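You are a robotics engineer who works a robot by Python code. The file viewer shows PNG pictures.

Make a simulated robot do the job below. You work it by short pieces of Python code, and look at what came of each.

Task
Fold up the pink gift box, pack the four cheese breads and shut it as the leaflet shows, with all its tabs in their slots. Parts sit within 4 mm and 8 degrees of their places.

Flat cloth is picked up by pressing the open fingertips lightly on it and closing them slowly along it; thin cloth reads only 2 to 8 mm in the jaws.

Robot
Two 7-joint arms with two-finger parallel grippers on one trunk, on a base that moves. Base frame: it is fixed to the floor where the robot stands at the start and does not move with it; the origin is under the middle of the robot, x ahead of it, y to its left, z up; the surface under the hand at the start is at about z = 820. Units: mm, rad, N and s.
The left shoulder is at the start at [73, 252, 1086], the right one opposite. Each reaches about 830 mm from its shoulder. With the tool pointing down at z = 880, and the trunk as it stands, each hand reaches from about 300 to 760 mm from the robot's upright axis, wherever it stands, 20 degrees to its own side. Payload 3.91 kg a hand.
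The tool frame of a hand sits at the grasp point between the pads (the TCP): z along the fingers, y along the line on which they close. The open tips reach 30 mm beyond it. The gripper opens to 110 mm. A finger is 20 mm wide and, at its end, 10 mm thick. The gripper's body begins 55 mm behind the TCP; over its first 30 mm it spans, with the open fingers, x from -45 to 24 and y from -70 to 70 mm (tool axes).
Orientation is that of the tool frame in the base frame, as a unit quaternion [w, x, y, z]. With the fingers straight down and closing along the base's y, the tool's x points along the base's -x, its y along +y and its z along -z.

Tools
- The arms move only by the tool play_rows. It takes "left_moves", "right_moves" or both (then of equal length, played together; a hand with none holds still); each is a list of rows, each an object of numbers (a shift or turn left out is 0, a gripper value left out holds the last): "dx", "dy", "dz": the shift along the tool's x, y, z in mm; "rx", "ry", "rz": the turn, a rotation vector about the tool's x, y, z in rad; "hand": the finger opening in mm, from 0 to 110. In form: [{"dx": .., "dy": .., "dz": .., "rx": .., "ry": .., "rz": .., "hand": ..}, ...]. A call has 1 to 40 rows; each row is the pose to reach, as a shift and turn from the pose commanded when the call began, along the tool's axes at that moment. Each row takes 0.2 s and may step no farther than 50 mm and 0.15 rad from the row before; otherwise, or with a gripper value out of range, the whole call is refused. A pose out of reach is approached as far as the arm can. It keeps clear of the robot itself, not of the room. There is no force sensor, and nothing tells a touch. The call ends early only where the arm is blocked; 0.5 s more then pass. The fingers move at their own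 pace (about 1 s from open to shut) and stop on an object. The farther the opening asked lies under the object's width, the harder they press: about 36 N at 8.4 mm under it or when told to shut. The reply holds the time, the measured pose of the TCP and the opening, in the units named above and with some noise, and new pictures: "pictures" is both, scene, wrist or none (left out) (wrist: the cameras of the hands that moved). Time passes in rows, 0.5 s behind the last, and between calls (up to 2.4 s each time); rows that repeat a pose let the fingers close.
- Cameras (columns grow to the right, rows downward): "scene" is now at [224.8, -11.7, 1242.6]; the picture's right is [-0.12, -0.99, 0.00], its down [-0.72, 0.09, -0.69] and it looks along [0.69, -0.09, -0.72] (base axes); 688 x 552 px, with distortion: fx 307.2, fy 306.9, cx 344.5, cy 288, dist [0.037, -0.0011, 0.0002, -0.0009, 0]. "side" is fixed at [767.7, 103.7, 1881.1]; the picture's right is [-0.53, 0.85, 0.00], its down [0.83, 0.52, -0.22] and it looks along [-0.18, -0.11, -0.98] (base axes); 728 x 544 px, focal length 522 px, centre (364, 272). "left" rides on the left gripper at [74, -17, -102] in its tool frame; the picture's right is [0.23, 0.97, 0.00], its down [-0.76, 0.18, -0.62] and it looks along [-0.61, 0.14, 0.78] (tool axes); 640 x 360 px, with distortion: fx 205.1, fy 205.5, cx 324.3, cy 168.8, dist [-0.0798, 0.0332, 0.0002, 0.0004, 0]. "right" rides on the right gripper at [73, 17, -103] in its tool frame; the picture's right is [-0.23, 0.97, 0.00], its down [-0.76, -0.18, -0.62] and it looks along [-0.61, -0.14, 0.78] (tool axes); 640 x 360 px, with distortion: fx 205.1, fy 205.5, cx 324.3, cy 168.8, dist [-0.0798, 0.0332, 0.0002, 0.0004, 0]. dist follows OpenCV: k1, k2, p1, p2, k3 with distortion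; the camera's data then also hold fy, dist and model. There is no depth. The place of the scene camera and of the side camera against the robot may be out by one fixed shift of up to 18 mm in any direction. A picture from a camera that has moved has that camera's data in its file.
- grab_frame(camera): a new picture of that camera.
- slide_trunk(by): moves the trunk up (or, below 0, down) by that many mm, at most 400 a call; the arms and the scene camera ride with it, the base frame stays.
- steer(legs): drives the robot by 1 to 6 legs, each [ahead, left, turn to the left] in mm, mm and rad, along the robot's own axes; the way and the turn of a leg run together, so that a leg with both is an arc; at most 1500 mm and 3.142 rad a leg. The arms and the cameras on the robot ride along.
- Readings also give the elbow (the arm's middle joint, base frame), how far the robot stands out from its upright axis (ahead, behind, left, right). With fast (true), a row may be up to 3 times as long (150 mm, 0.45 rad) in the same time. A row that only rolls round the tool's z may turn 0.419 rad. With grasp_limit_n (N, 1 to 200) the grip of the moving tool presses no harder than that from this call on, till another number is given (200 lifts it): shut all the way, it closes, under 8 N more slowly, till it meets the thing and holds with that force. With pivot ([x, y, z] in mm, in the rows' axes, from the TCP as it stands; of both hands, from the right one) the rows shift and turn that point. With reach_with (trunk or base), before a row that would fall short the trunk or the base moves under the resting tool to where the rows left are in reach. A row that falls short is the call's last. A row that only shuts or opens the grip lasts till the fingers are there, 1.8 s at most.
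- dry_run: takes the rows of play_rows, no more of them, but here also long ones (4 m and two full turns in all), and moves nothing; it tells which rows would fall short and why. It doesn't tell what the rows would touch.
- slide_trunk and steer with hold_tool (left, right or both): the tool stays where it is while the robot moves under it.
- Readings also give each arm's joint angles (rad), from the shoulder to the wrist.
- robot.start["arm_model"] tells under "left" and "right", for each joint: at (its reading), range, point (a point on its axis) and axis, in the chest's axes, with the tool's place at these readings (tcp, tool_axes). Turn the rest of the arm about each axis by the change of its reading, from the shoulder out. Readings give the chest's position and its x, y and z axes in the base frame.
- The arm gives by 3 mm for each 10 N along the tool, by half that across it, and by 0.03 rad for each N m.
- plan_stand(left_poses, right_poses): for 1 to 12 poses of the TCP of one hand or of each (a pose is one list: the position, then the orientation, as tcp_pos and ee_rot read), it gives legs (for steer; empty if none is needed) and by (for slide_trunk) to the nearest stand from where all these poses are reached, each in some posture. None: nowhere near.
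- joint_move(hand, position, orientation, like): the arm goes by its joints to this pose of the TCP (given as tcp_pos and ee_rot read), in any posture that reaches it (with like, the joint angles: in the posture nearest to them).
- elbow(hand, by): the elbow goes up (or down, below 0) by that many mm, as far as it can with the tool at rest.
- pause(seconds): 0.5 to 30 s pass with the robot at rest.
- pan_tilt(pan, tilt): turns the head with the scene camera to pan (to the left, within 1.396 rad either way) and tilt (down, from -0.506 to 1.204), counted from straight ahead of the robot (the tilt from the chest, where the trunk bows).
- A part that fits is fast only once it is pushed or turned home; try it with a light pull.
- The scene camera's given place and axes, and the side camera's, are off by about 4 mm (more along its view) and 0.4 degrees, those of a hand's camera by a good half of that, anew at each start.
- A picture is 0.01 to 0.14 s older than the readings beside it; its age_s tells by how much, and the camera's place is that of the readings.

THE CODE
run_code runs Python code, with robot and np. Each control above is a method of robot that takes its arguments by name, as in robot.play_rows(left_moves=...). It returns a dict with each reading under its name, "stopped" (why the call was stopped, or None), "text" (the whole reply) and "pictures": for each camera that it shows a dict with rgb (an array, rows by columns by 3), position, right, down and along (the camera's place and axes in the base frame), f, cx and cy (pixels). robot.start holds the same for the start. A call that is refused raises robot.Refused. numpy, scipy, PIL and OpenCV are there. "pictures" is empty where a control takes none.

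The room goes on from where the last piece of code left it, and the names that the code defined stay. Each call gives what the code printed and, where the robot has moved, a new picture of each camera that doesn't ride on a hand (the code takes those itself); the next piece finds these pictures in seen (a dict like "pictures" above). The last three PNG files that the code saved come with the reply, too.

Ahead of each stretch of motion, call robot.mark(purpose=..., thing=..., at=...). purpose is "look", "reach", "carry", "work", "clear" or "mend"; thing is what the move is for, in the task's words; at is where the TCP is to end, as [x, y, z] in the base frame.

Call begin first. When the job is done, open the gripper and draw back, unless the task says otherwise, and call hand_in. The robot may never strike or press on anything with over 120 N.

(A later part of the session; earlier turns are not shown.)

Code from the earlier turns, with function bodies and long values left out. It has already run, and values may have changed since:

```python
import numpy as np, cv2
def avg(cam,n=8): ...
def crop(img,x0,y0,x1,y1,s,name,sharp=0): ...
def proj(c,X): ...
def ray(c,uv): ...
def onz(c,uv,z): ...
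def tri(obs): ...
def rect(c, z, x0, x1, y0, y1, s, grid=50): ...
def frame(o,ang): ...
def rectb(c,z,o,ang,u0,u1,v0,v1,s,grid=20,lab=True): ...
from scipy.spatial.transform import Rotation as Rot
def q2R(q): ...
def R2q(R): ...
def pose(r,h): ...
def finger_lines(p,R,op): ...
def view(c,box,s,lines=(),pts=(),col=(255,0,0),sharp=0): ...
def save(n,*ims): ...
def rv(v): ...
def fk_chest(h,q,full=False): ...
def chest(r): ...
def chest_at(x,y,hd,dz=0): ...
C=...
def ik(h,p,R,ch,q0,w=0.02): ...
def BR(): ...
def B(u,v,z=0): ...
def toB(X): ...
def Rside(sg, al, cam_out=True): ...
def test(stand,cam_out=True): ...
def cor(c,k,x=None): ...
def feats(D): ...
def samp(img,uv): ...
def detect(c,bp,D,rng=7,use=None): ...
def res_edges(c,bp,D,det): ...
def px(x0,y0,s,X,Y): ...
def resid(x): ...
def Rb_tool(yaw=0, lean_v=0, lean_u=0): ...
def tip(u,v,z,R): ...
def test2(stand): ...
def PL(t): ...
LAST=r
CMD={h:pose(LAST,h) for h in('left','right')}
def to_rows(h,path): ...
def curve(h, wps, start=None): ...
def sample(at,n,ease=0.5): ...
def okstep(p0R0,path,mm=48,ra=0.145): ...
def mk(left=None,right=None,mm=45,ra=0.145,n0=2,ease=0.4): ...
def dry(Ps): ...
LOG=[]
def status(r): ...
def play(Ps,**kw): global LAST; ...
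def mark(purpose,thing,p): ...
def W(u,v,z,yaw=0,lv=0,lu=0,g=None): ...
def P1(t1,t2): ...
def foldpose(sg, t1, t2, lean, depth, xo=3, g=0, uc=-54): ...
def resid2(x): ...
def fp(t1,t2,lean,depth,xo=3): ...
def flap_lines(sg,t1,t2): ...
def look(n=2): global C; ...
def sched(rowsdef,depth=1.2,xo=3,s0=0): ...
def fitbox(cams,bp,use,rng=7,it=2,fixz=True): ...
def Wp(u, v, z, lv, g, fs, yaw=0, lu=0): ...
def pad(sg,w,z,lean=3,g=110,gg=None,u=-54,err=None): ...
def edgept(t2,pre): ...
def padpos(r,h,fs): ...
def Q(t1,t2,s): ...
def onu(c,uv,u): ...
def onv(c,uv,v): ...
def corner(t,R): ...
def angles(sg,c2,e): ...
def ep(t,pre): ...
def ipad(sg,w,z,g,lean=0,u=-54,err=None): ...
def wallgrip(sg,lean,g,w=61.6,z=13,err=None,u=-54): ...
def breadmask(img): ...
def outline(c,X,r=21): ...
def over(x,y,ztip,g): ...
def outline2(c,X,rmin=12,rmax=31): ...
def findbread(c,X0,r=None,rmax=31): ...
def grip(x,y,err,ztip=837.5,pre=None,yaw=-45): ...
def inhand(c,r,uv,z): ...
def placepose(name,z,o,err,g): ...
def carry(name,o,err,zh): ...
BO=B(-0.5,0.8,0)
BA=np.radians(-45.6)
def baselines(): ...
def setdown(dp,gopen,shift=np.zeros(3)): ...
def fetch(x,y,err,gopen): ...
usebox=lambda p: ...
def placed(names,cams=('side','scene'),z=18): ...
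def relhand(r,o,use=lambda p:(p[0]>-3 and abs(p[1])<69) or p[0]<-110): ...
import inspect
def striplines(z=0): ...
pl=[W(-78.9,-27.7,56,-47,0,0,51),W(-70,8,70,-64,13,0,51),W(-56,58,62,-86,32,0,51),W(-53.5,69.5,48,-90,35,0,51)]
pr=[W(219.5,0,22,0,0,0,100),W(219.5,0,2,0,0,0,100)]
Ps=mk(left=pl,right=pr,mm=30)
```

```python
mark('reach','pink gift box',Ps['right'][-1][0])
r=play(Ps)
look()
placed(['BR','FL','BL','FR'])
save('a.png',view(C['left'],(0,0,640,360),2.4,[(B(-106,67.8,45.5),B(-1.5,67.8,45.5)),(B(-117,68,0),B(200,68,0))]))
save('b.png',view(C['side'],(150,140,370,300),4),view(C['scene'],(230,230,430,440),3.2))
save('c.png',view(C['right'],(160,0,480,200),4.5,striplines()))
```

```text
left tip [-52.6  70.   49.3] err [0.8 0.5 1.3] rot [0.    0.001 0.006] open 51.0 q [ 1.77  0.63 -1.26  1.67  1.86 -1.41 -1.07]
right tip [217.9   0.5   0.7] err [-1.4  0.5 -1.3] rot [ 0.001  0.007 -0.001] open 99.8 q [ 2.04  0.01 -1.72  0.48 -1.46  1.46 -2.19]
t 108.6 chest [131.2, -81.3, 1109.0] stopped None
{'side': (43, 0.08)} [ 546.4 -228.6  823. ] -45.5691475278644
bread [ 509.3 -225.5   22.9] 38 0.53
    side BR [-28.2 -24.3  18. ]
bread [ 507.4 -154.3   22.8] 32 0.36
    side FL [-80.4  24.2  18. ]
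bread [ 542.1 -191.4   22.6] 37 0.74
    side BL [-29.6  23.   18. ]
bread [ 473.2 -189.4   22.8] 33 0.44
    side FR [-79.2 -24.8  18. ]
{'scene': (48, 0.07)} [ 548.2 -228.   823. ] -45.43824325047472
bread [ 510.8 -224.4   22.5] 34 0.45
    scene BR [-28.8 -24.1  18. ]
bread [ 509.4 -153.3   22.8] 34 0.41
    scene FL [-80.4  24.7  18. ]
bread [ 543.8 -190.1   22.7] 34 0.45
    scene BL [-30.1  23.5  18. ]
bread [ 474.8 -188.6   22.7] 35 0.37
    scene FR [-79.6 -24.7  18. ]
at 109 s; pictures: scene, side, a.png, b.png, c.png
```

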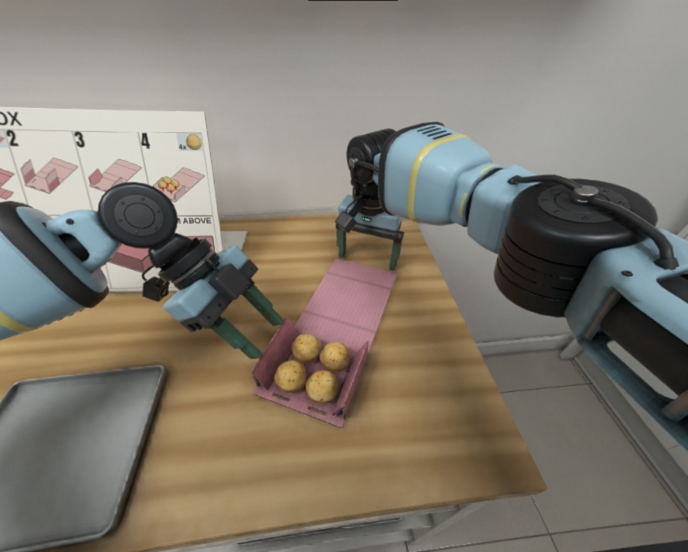

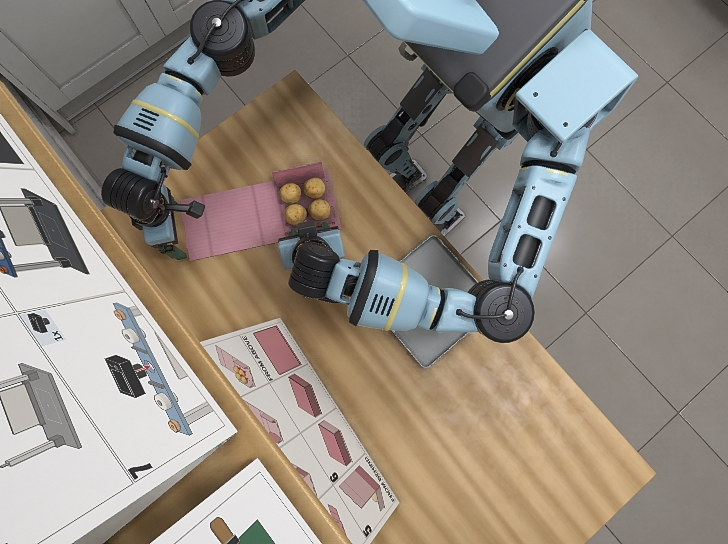

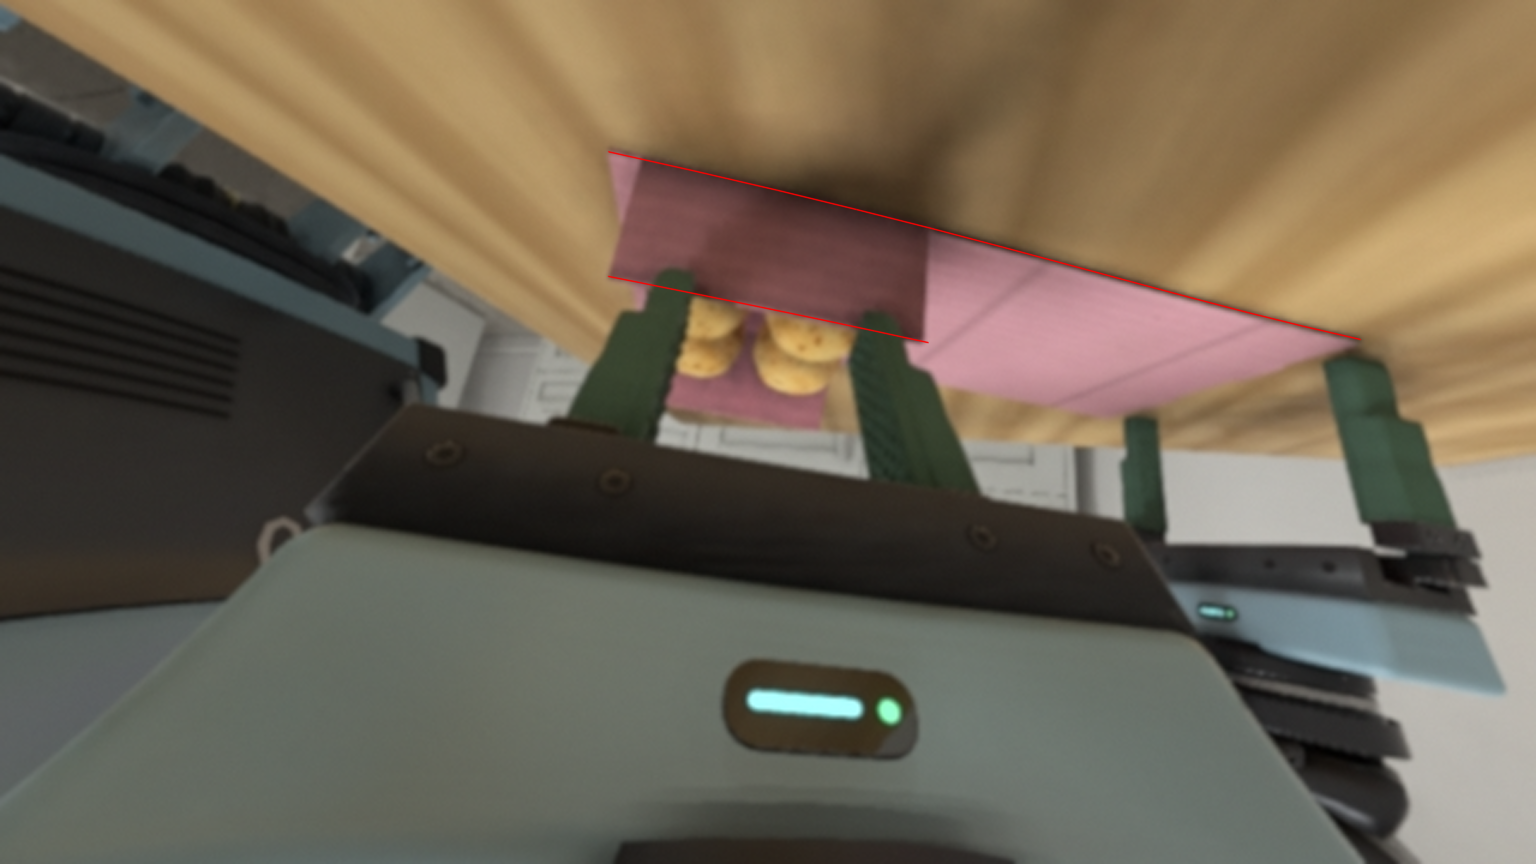

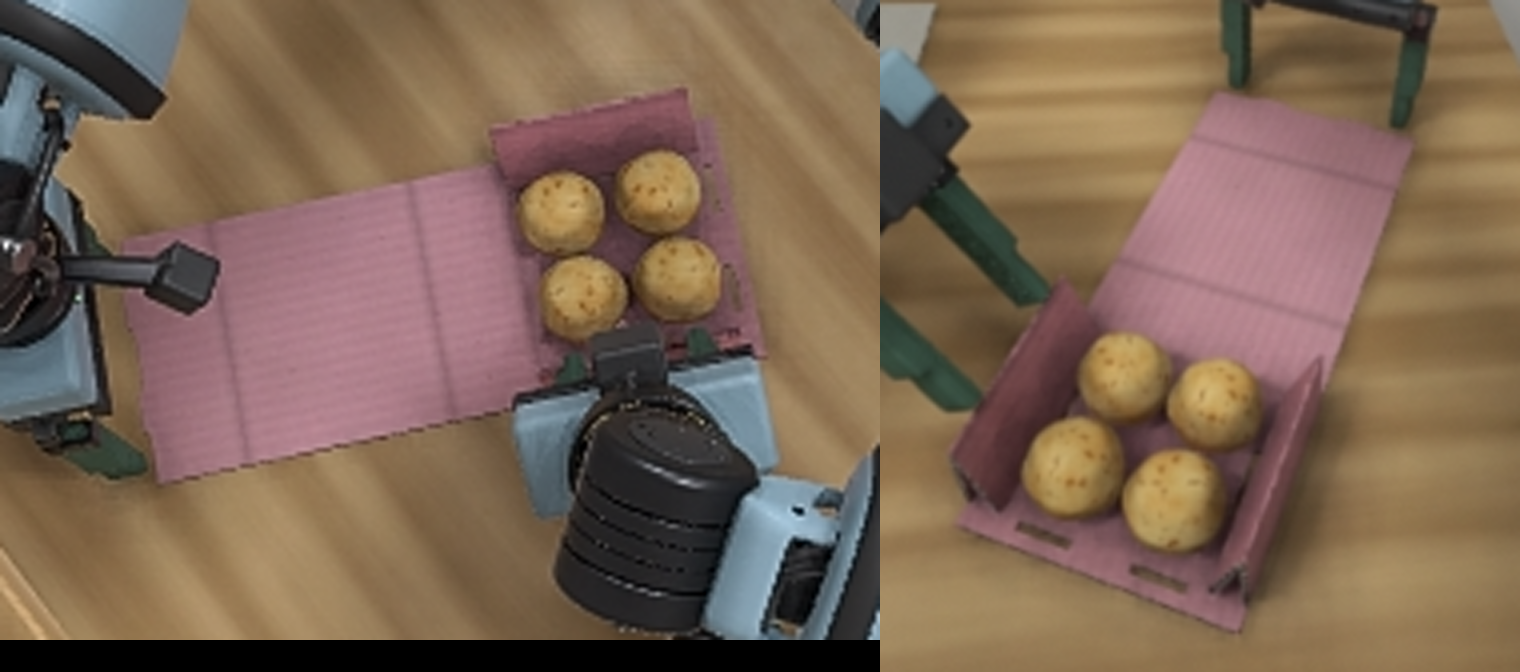

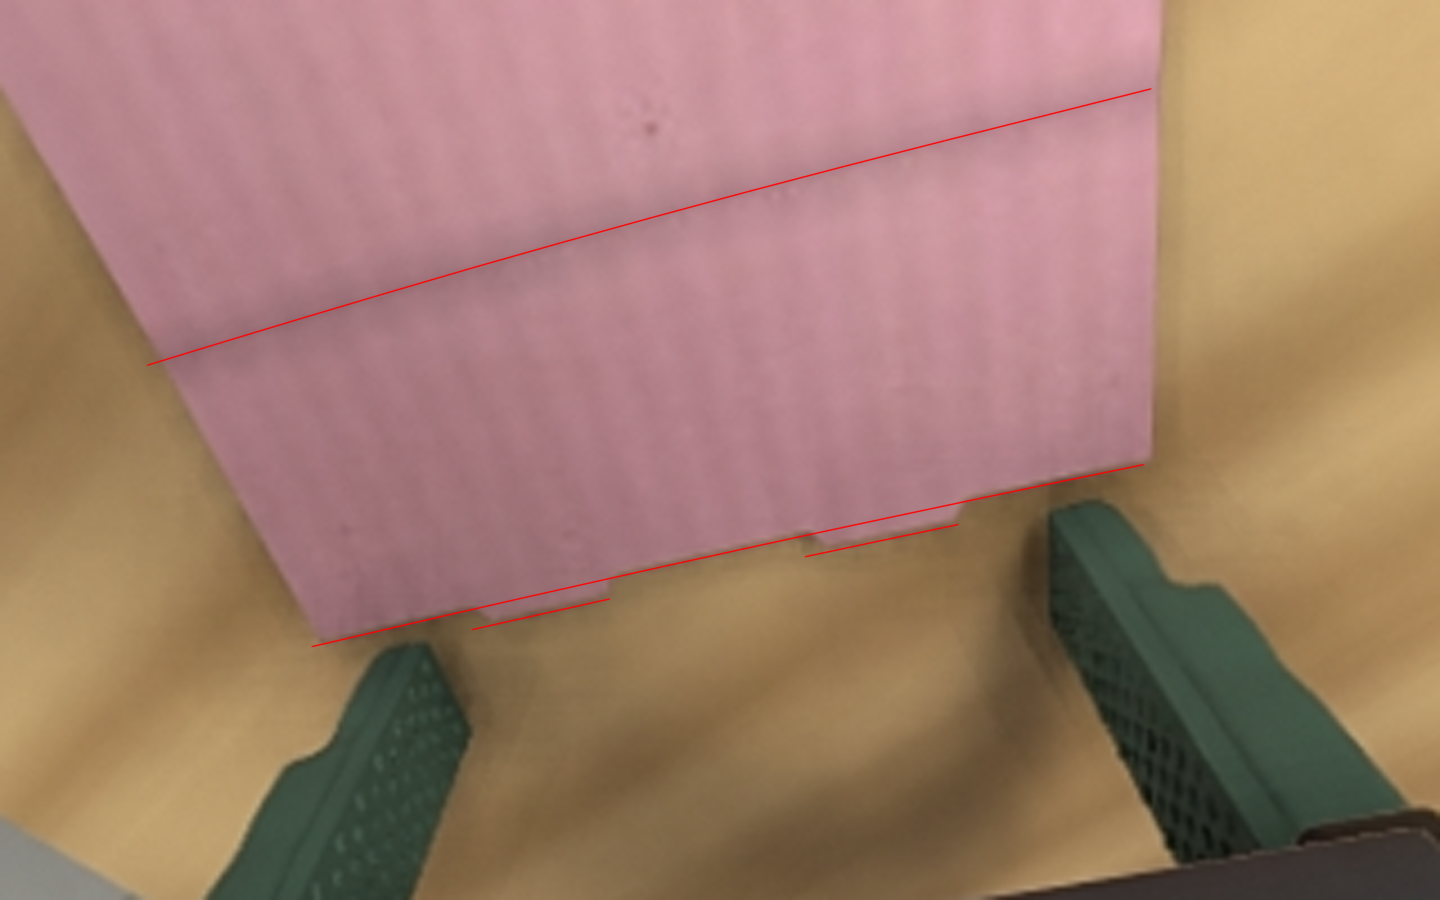

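```python
pl=[W(-53.5,69.3,42,-90,35,0,51),W(-53.5,68.6,38.5,-90,35,0,51),W(-53.5,68.3,37.3,-90,35,0,51)]
pr=[W(217.5,0.3,-0.2,0,0,0,100),W(215.5,0.3,-1.6,0,0,0,100),W(214,0.3,-2.0,0,0,0,100)]
mark('reach','pink gift box',pr[-1][0])
r=play({'left':pl,'right':pr},grasp_limit_n=200)
look()
save('a.png',view(C['left'],(220,30,640,230),3.6,[(B(-106,67.8,45.5),B(-1.5,67.8,45.5)),(B(-117,68,0),B(200,68,0))]))
save('c.png',view(C['right'],(200,60,460,200),5.5,striplines()))
```

```text
left tip [-54.2  69.2  43.2] err [-0.6  1.   5.8] rot [-0.004  0.003 -0.002] open 51.0 q [ 1.76  0.62 -1.26  1.66  1.85 -1.4  -1.08]
right tip [ 2.136e+02  1.000e-01 -2.700e+00] err [-0.4 -0.3 -0.7] rot [ 0.003 -0.003 -0.003] open 99.8 q [ 2.04  0.04 -1.72  0.56 -1.47  1.44 -2.14]
t 109.8 chest [130.7, -81.2, 1109.0] stopped None
at 110 s; pictures: scene, side, a.png, c.png
```

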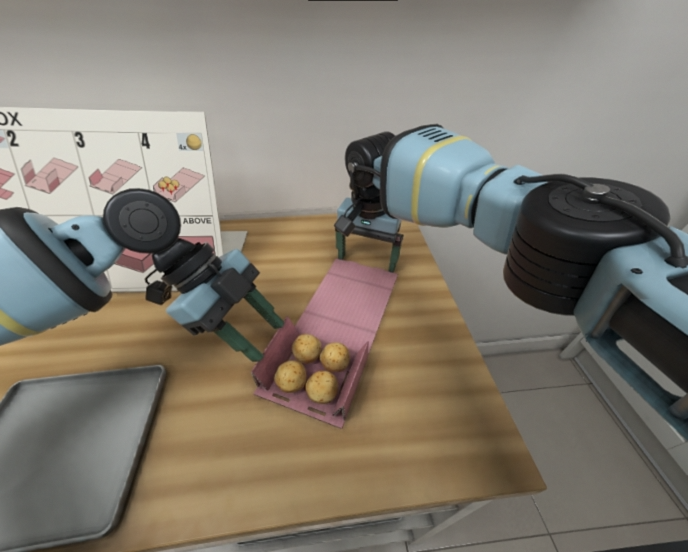

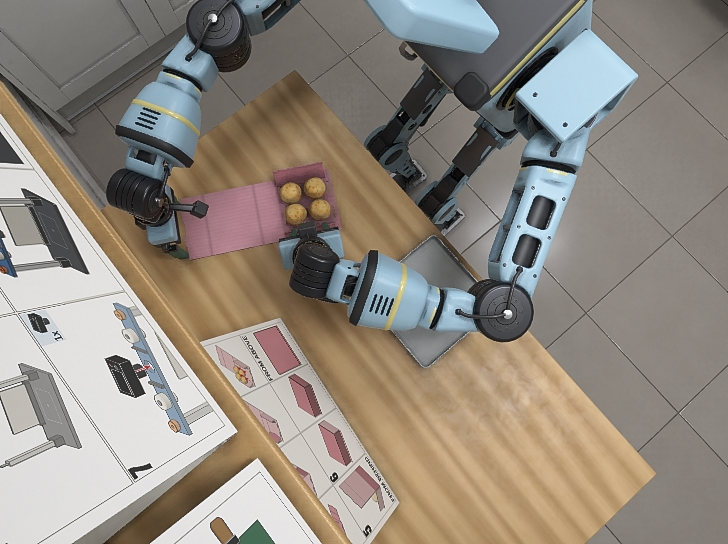

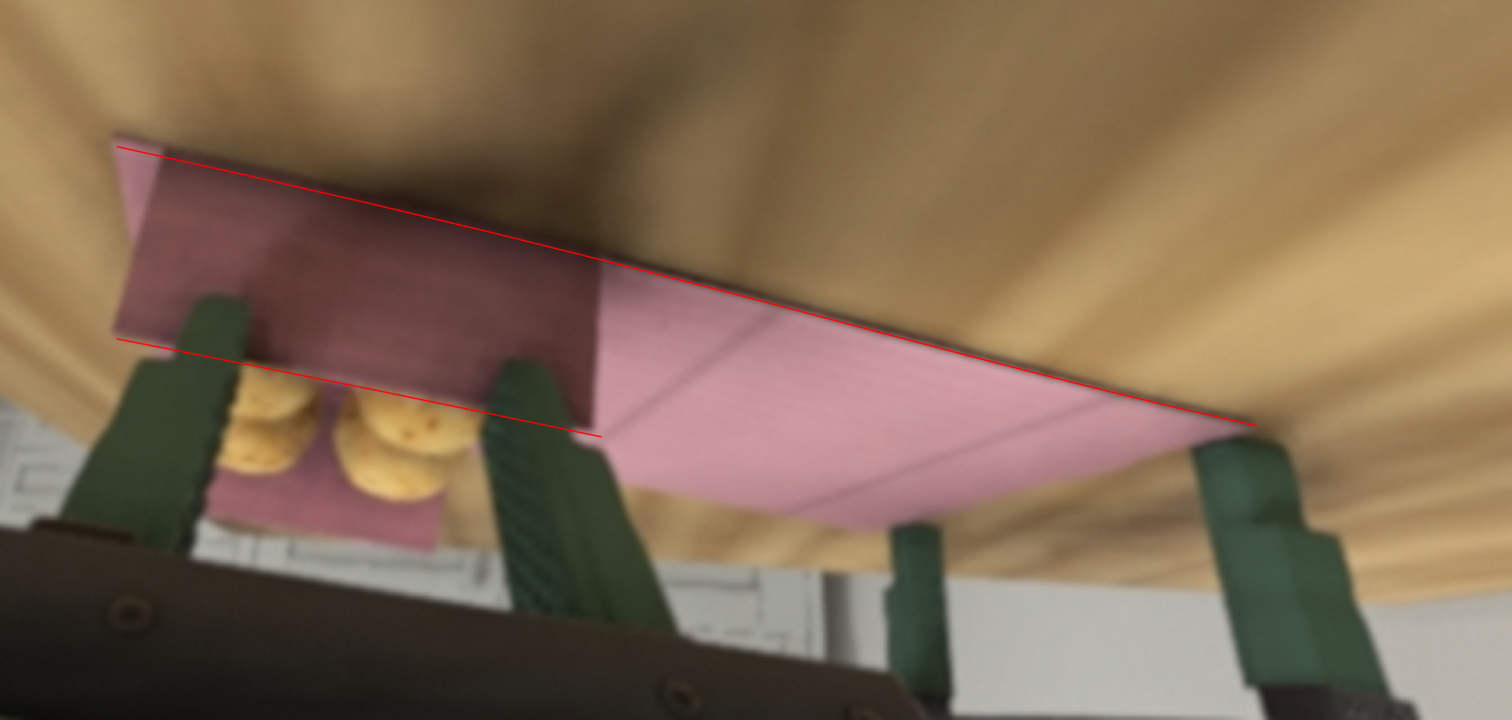

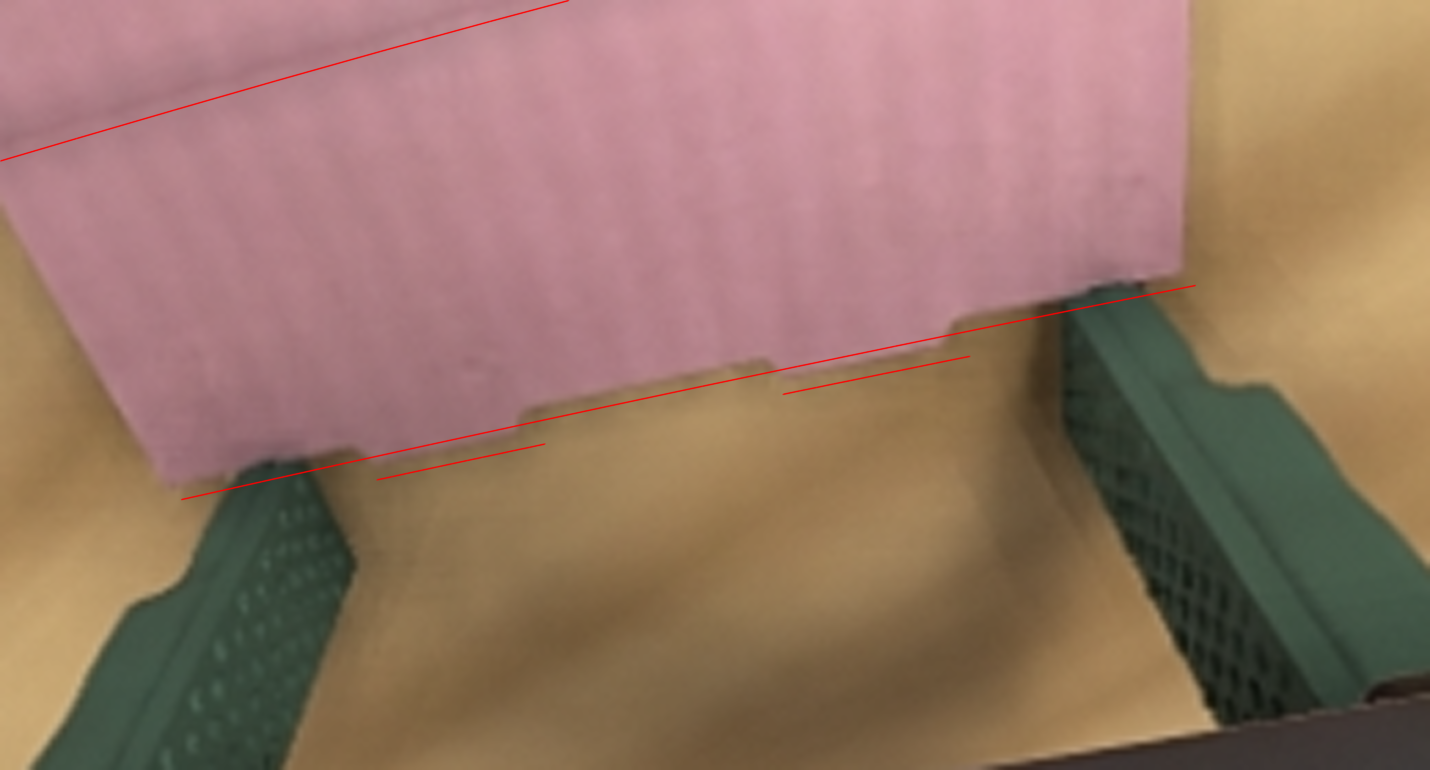

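```python
save('b.png',rectb(C['right'],823,BO,BA,150,225,-80,80,9,5))
p,R=pose(LAST,'right')
for fs in (-1,1): print(np.round(toB(p+R@[10,fs*52,30]),1))
for k in ('side','scene'): bb=fitbox([k],np.r_[BO,BA],usebox); print(k,np.round(toB(bb[:3]),1),np.degrees(bb[3]-BA))
```

```text
[203.5 -51.8  -2.9]
[203.8  52.2  -2.6]
{'side': (42, 0.07)} [ 545.4 -228.7  823. ] -45.904660949539085
side [-1.  -1.4  0. ] -0.30466094953908335
{'scene': (44, 0.06)} [ 547.3 -228.1  823. ] -45.73941570677006
scene [-0.1  0.3  0. ] -0.1394157067700564
at 110 s; pictures: b.png
```

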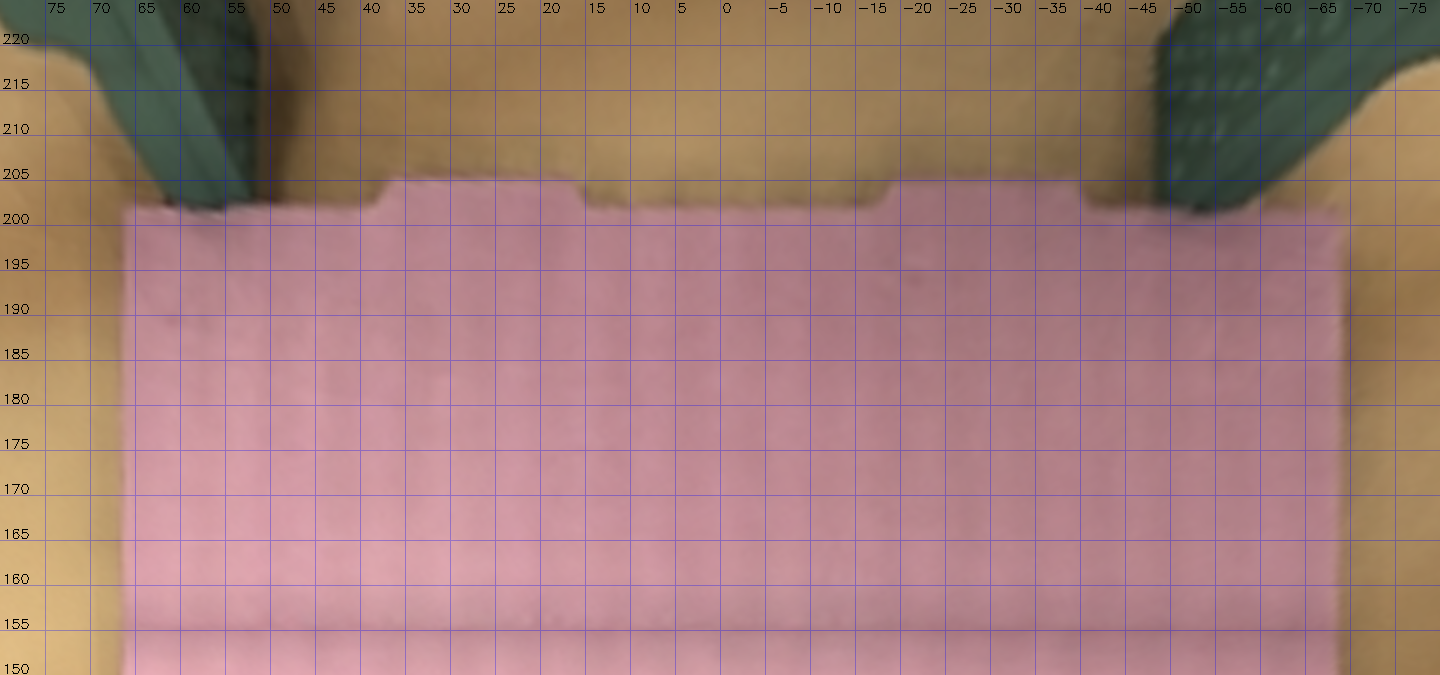

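```python
def rot2(a): a=np.radians(a); return np.array([[np.cos(a),-np.sin(a)],[np.sin(a),np.cos(a)]])
CF=np.array([156.1,-0.3])
def RT(e,v=0.0,lu=0,g=100):
    # right-hand pose by the leading tip edge e=(u,z)
    R=Rb_tool(0,0,lu); return (B(e[0],v,e[1])-R@np.array([10,0,30]),R,g)
def arcA(ths,r=44.2,off=-1.7): return [RT(CF+rot2(t)@[r,off]) for t in ths]
path=arcA([0],45.5)+arcA([0,3,8,14,21,29,37,45])
mark('work','pink gift box front wall',arcA([142])[0][0])
r=play({'right':path})
look()
def strip3(tb,tl,tf,o=np.array([0,-1.3])):
    a=o; b=a+rot2(tb)@[48.9,0]; c=b+rot2(tb+tl)@[107.8,0]; d=c+rot2(tb+tl+tf)@[47.4,0]; return [a,b,c,d]
def slines(tb,tl,tf,du=0,dv=0):
    P=strip3(tb,tl,tf); L=[]
    for q in P[1:]: L.append((B(q[0]+du,-68+dv,q[1]),B(q[0]+du,68+dv,q[1])))
    for s in(1,-1):
        for i in range(3): L.append((B(P[i][0]+du,68*s+dv,P[i][1]),B(P[i+1][0]+du,68*s+dv,P[i+1][1])))
    return L
save('a.png',view(C['left'],(320,60,640,260),4.6,slines(0,0,45)))
save('c.png',view(C['right'],(200,20,460,200),5))
```

```text
left tip [-53.1  68.2  43.1] err [ 0.6 -0.   5.7] rot [-0.003  0.007 -0.   ] open 51.3 q [ 1.76  0.62 -1.26  1.66  1.85 -1.41 -1.08]
right tip [196.3   1.6  27.5] err [-2.2  1.5 -2.3] rot [ 0.003  0.003 -0.001] open 99.8 q [ 2.09  0.11 -1.71  0.74 -1.46  1.48 -2.04]
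t 112.4 chest [130.7, -81.0, 1109.0] stopped None
at 112 s; pictures: scene, side, a.png, c.png
```

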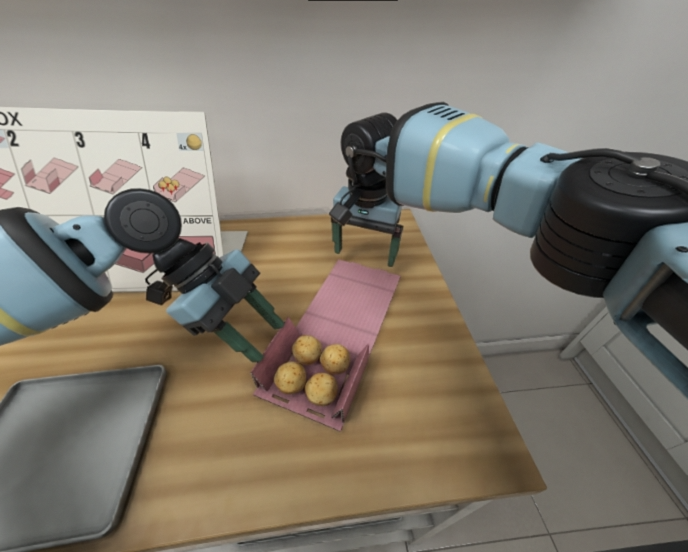

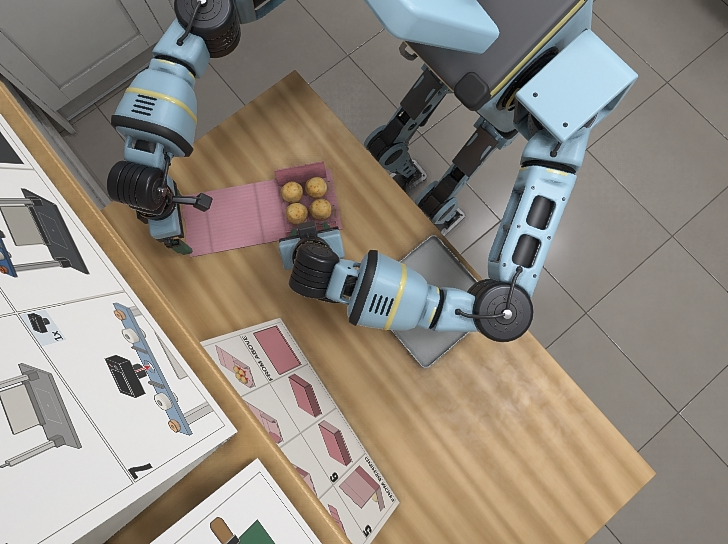

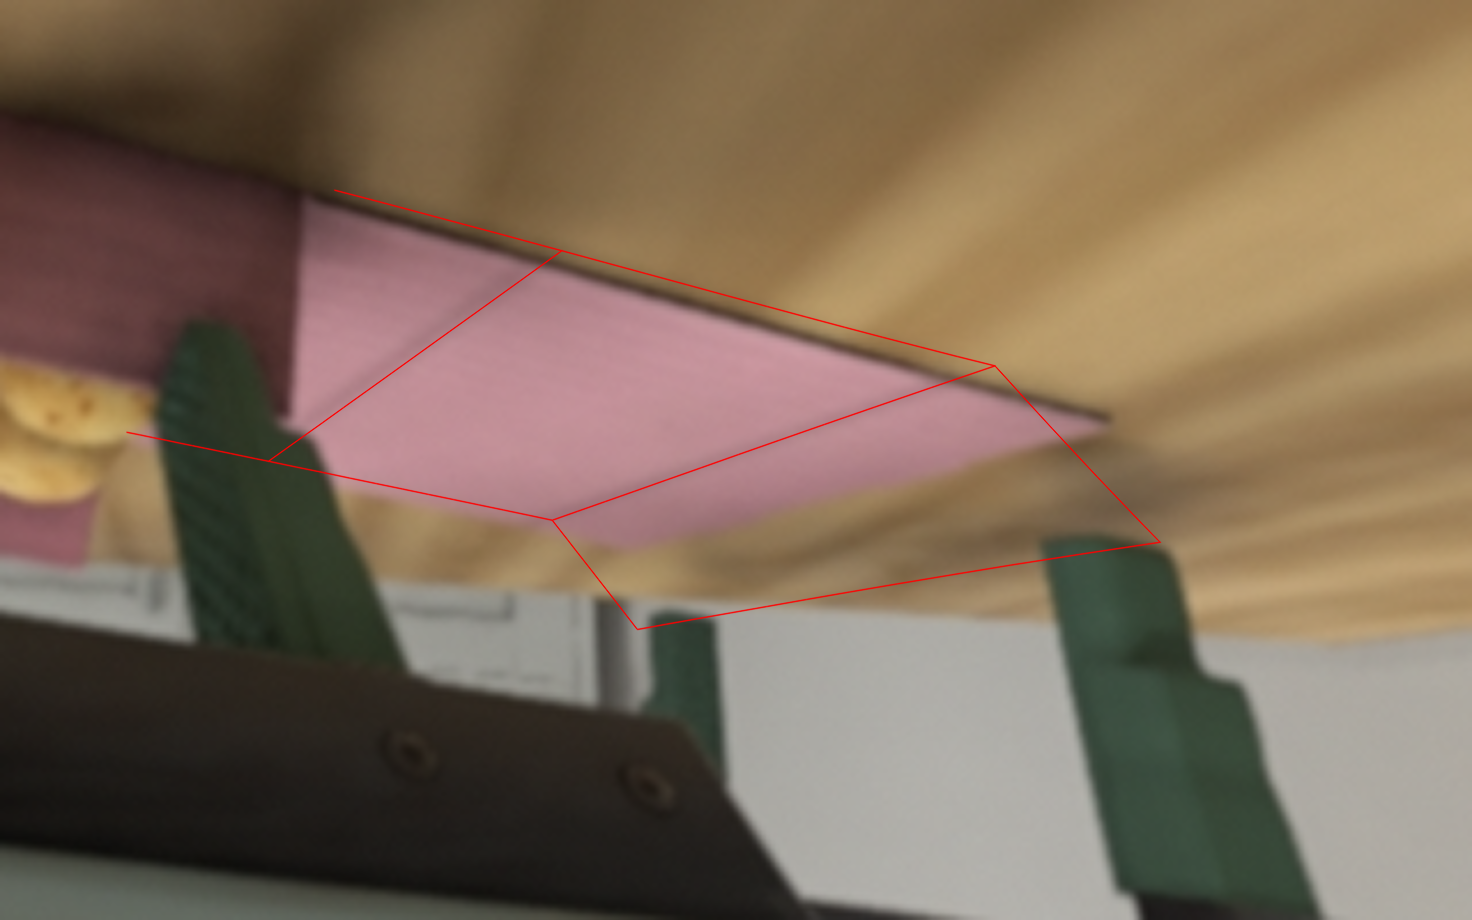

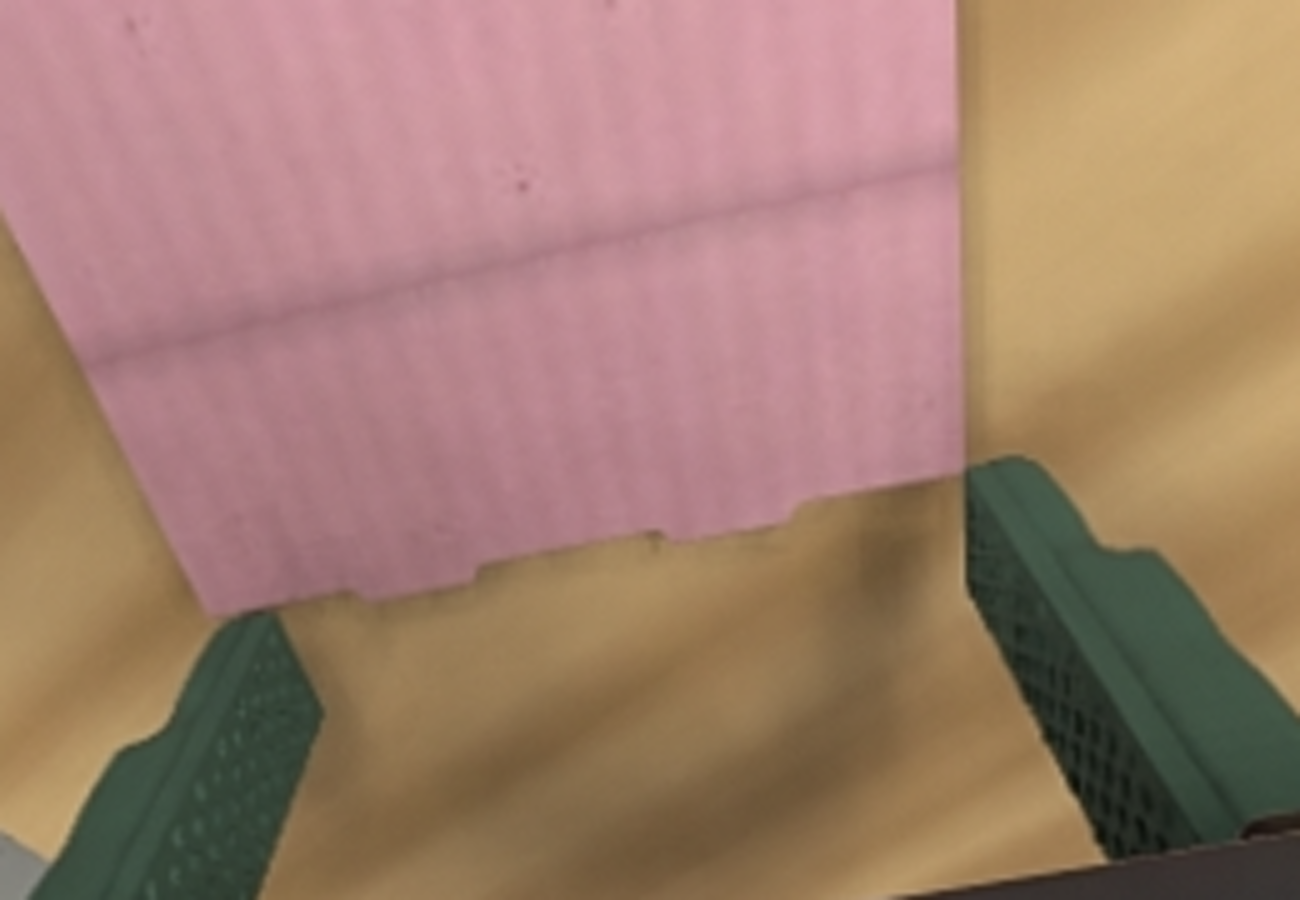

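```python
for k in ('side','scene'): bb=fitbox([k],np.r_[BO,BA],usebox,rng=9,it=3); print(k,np.round(toB(bb[:3]),1),np.degrees(bb[3]-BA))
save('b.png',rectb(C['right'],823,BO,BA,130,225,-90,80,8,5))
save('a.png',view(C['left'],(220,30,640,230),3.6,[(B(-106,67.8,45.5),B(-1.5,67.8,45.5)),(B(-117,68,0),B(200,68,0))]))
save('c.png',view(C['side'],(150,140,370,300),4,striplines()),view(C['scene'],(230,230,430,440),3.2,striplines()))
print(LOG[-1])
```

```text
{'side': (41, 0.1)} [ 542.1 -228.5  823. ] -47.007926669329436
side [-3.5 -3.6  0. ] -1.4079266693294321
{'scene': (48, 0.07)} [ 544.  -227.6  823. ] -46.86107170838216
scene [-2.8 -1.7  0. ] -1.2610717083821612
t: 112.4
left_tcp_pos: [571.2, -130.8, 890.6]
left_ee_rot: [0.111, 0.882, 0.361, -0.281]
left_opening: 51.3
left_joint angles: [1.756, 0.623, -1.262, 1.663, 1.85, -1.407, -1.077]
left_elbow: [538.8, 236.1, 1014.2]
right_tcp_pos: [685.6, -367.7, 880.5]
right_ee_rot: [-0.001, 0.388, 0.922, 0.002]
right_opening: 99.8
right_joint angles: [2.094, 0.108, -1.71, 0.737, -1.463, 1.48, -2.035]
right_elbow: [387.7, -431.6, 1096.9]
right joints allow a turn about the tool's z of: [5.061, -0.873]
trunk travel left (down, up): [-363.0, 151.0]
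robot x, y, heading: [78.3, -62.0, -0.316]
stands out: [722.0, 303.0, 498.0, 331.0]
chest position: [130.7, -81.0, 1109.0]
chest axes: [[0.8249, -0.2694, -0.4969], [0.3103, 0.9506, -0.0002], [0.4724, -0.154, 0.8678]]
head pan, tilt: [-0.126, 0.806]
at 112 s; pictures: b.png, a.png, c.png
```

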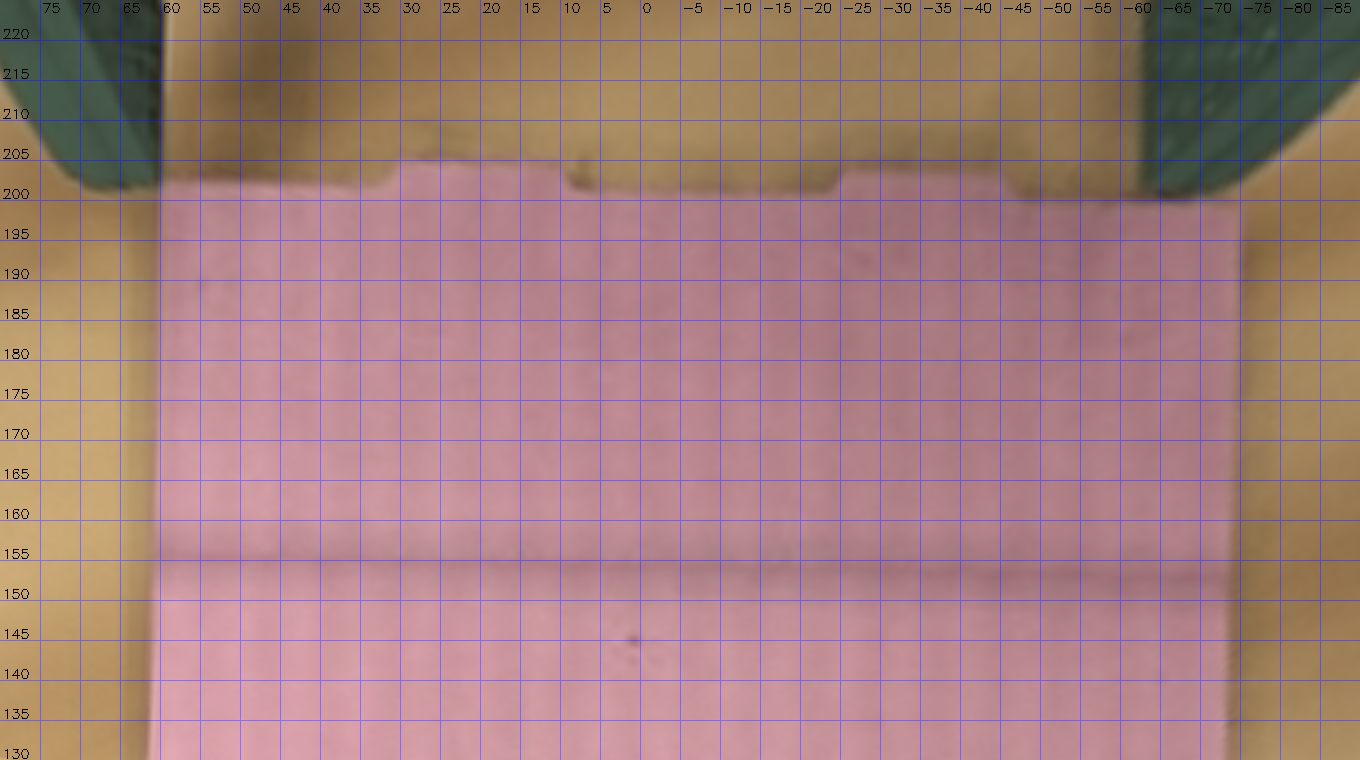

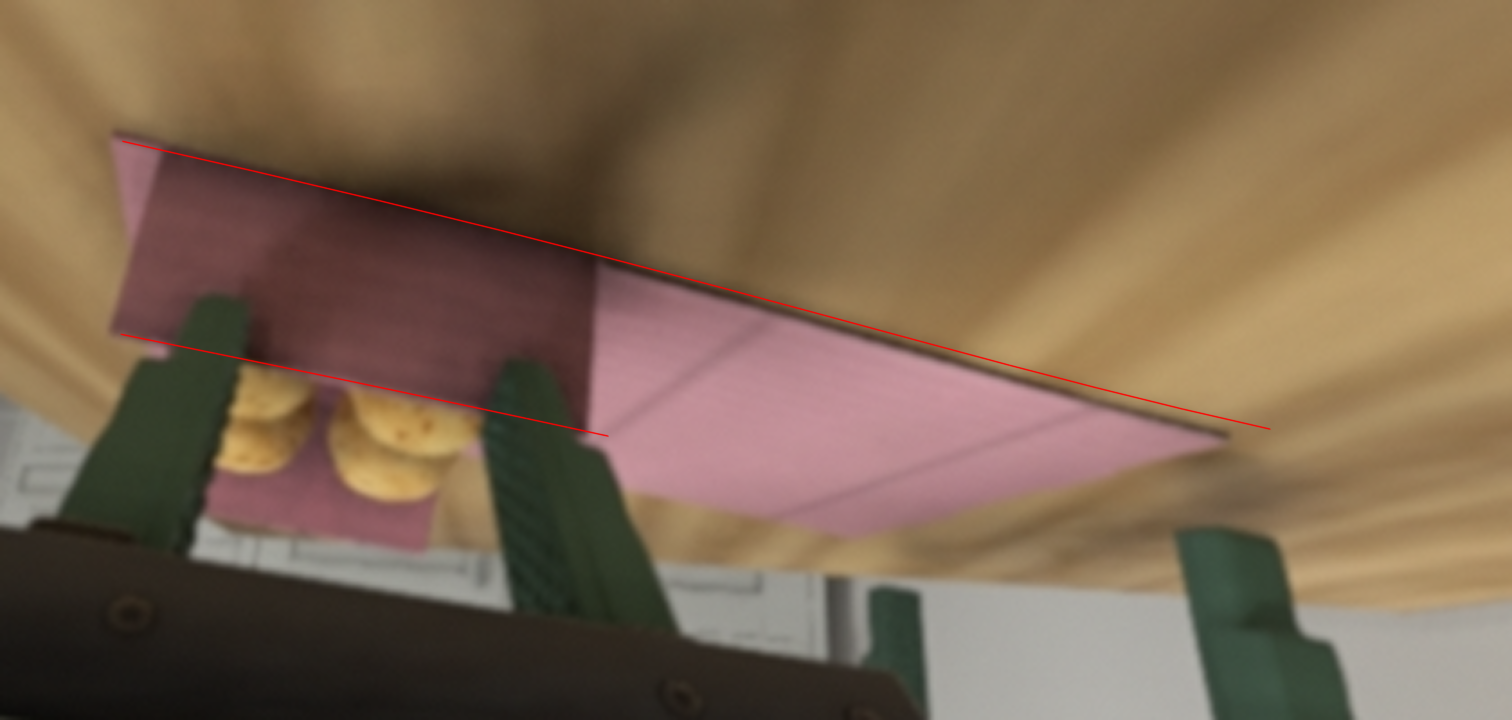

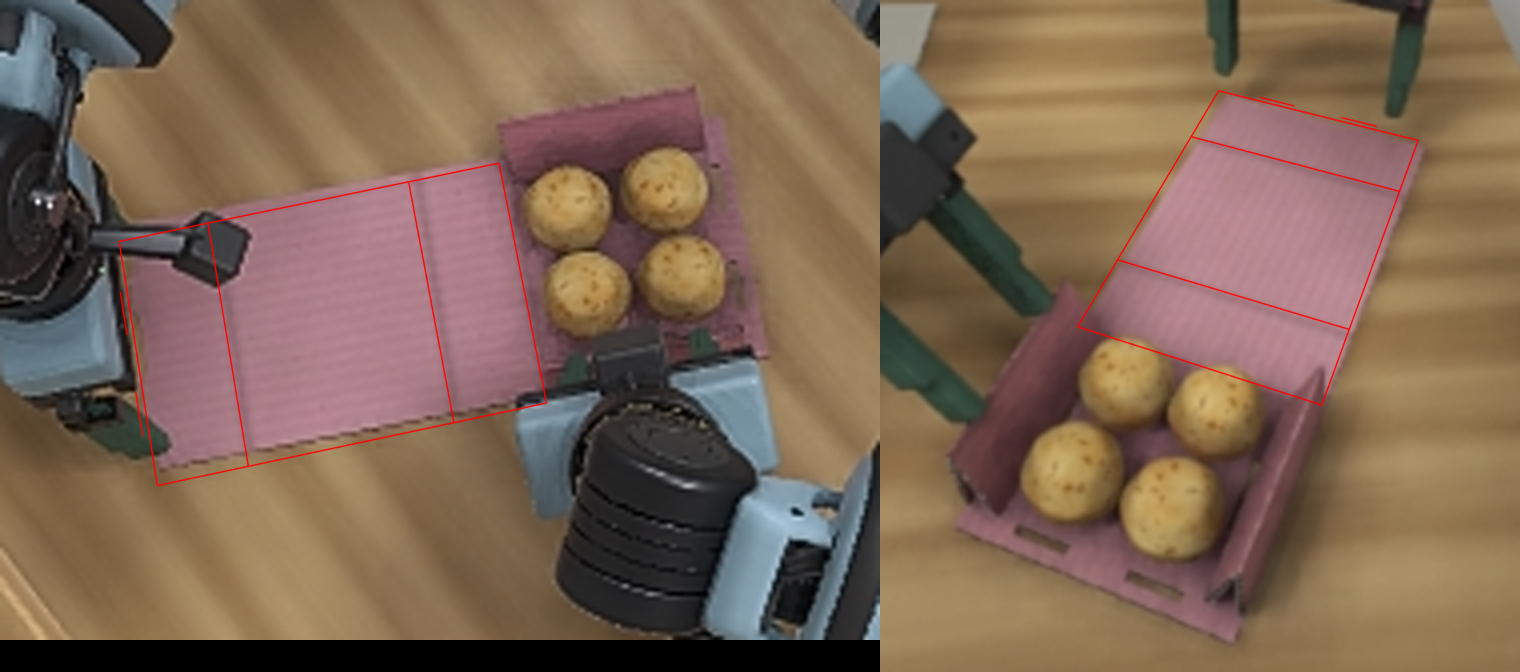

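```python
import linecache
ks=[k for k in linecache.cache if not k.endswith('.py') or 'piece' in k or 'code' in k.lower() and len(k)<30]
print(ks[:60])
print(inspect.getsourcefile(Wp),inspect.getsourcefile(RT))
```

```text
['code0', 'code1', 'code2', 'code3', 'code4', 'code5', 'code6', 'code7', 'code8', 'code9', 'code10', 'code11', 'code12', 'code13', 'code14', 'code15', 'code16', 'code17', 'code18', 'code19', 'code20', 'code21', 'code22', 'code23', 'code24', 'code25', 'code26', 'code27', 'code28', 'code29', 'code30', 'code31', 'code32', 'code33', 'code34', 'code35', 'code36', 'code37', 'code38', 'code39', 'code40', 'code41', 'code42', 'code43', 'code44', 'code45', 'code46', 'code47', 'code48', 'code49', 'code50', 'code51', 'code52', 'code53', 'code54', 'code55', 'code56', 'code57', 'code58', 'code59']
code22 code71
at 112 s; pictures: none, as the robot has not moved
```

```python
BO=B(-3.15,-2.65,0); BA=BA+np.radians(-1.33)
def RP(e,lu=3,g=110,v=0.0,err=(0,0,0),gg=None):
    # right-hand pose by the far pad's tip edge e=(u,z), closing along u
    p,R,_=Wp(e[0]-err[0],v-err[1],e[1]-err[2],0,g if gg is None else gg,1,yaw=-90,lu=lu); return (p,R,g)
print(np.round(toB(CMD['right'][0]),1), np.round(Rb_tool(-90,0,3),2), np.round(BR().T@Rb_tool(-90,0,3),2))
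Ps=mk(right=[W(176,3,25,-48,0,1.5,106),RP((210,10),3,110),RP((209,-1.5),3,110)],mm=30,ease=0.5)
print(len(Ps['right']))
for p,R,g in Ps['right']: print(np.round(toB(p+R@[0,g/2,30]),1),np.round(toB(p+R@[0,-g/2,30]),1))
dry(Ps)
```

```text
[201.6   7.3  59.8] [[ 0.73  0.68 -0.04]
 [ 0.68 -0.73  0.04]
 [ 0.   -0.05 -1.  ]] [[-0.    1.   -0.05]
 [ 1.    0.    0.  ]
 [ 0.   -0.05 -1.  ]]
18
[201.5  57.2  29.7] [198.5 -43.1  29.7]
[202.8  56.9  29.6] [193.2 -43.5  29.6]
[204.4  56.2  29.3] [186.9 -43.7  29.5]
[206.2  55.1  28.9] [179.8 -43.5  29.2]
[208.1  53.5  28.3] [172.2 -42.9  28.8]
[210.   51.2  27.6] [164.1 -41.6  28.3]
[211.9  48.2  26.6] [155.9 -39.7  27.7]
[213.6  44.6  25.6] [147.7 -37.1  27. ]
[214.9  40.3  24.4] [139.7 -33.9  26.3]
[216.1  35.3  23.3] [132.1 -30.   25.7]
[217.3  28.9  22.2] [124.4 -24.6  25.3]
[217.9  21.6  21. ] [117.6 -18.4  24.9]
[217.4  14.4  19.6] [112.1 -12.2  24.1]
[216.1   8.3  17.8] [108.   -6.9  22.9]
[214.2   3.8  15.6] [104.9  -3.   21.1]
[212.2   1.1  13.2] [102.5  -0.8  18.9]
[2.105e+02 1.000e-01 1.070e+01] [100.6  -0.   16.5]
[209.   -0.   -1.5] [99.2  0.   4.3]
every row is in reach
at 112 s; pictures: scene, side
```

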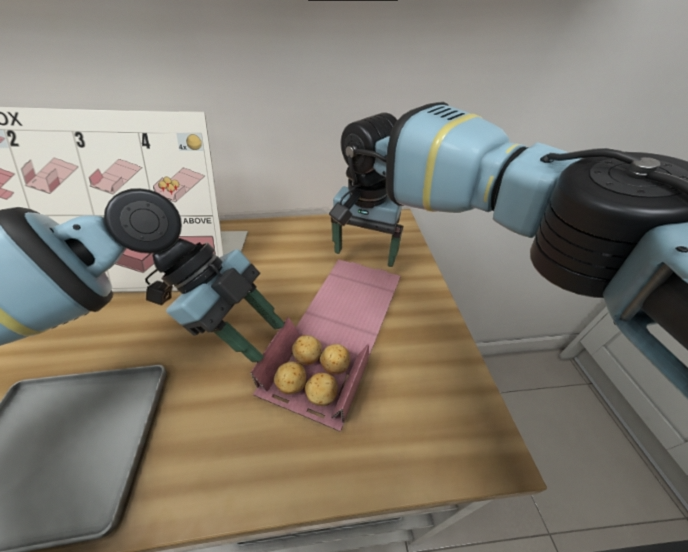

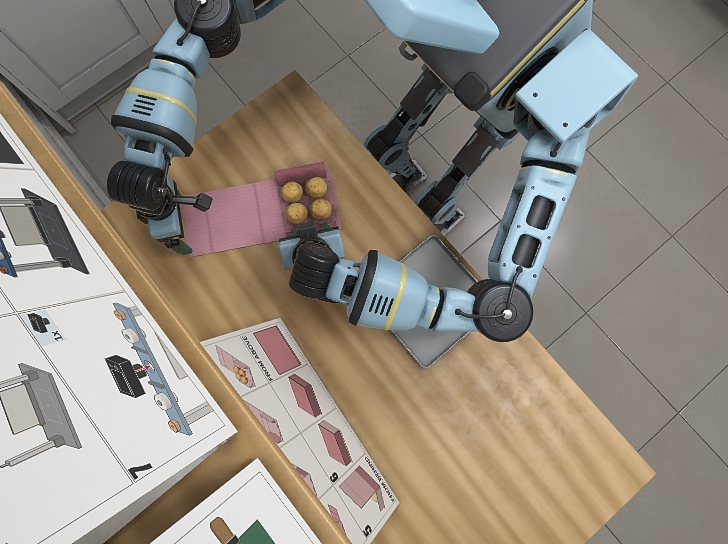

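```python
Ps=mk(right=[W(176,3,24,-48,0,1.5,106),RP((210.5,7),3,110,gg=108.5),RP((209,-2.2),3,110,gg=108.5)],mm=30,ease=0.15)
n=len(Ps['right']); print(n)
pL,RL=CMD['left']; dL=BR()@np.array([0,-0.3,-1.3])
Ps['left']=[(pL+dL*min(1,(i+1)/n),RL,51) for i in range(n)]
mark('mend','pink gift box front wall',Ps['right'][-1][0])
r=play(Ps); print(np.round(padpos(r,'right',1),1),np.round(padpos(r,'right',-1),1))
look()
save('a.png',view(C['right'],(0,0,640,360),2.3,striplines()))
save('b.png',rectb(C['right'],823,BO,BA,140,230,-80,80,8,5))
save('c.png',view(C['left'],(320,60,640,260),4.6,slines(0,0,0)))
```

```text
16
left tip [-51.6  69.6  43.1] err [0.6 0.3 7. ] rot [-0.005  0.008  0.001] open 50.9 q [ 1.75  0.62 -1.26  1.66  1.85 -1.4  -1.08]
right tip [ 1.532e+02  7.000e-01 -1.000e-01] err [-1.7  0.7 -0.7] rot [ 0.    -0.003 -0.002] open 107.3 q [ 2.08  0.2  -1.77  1.01 -1.42  1.41 -0.27]
t 116.0 chest [130.6, -78.1, 1110.7] stopped None
[206.8   0.6  -2.7] [99.6  0.8  2.6]
at 116 s; pictures: scene, side, a.png, b.png, c.png
```

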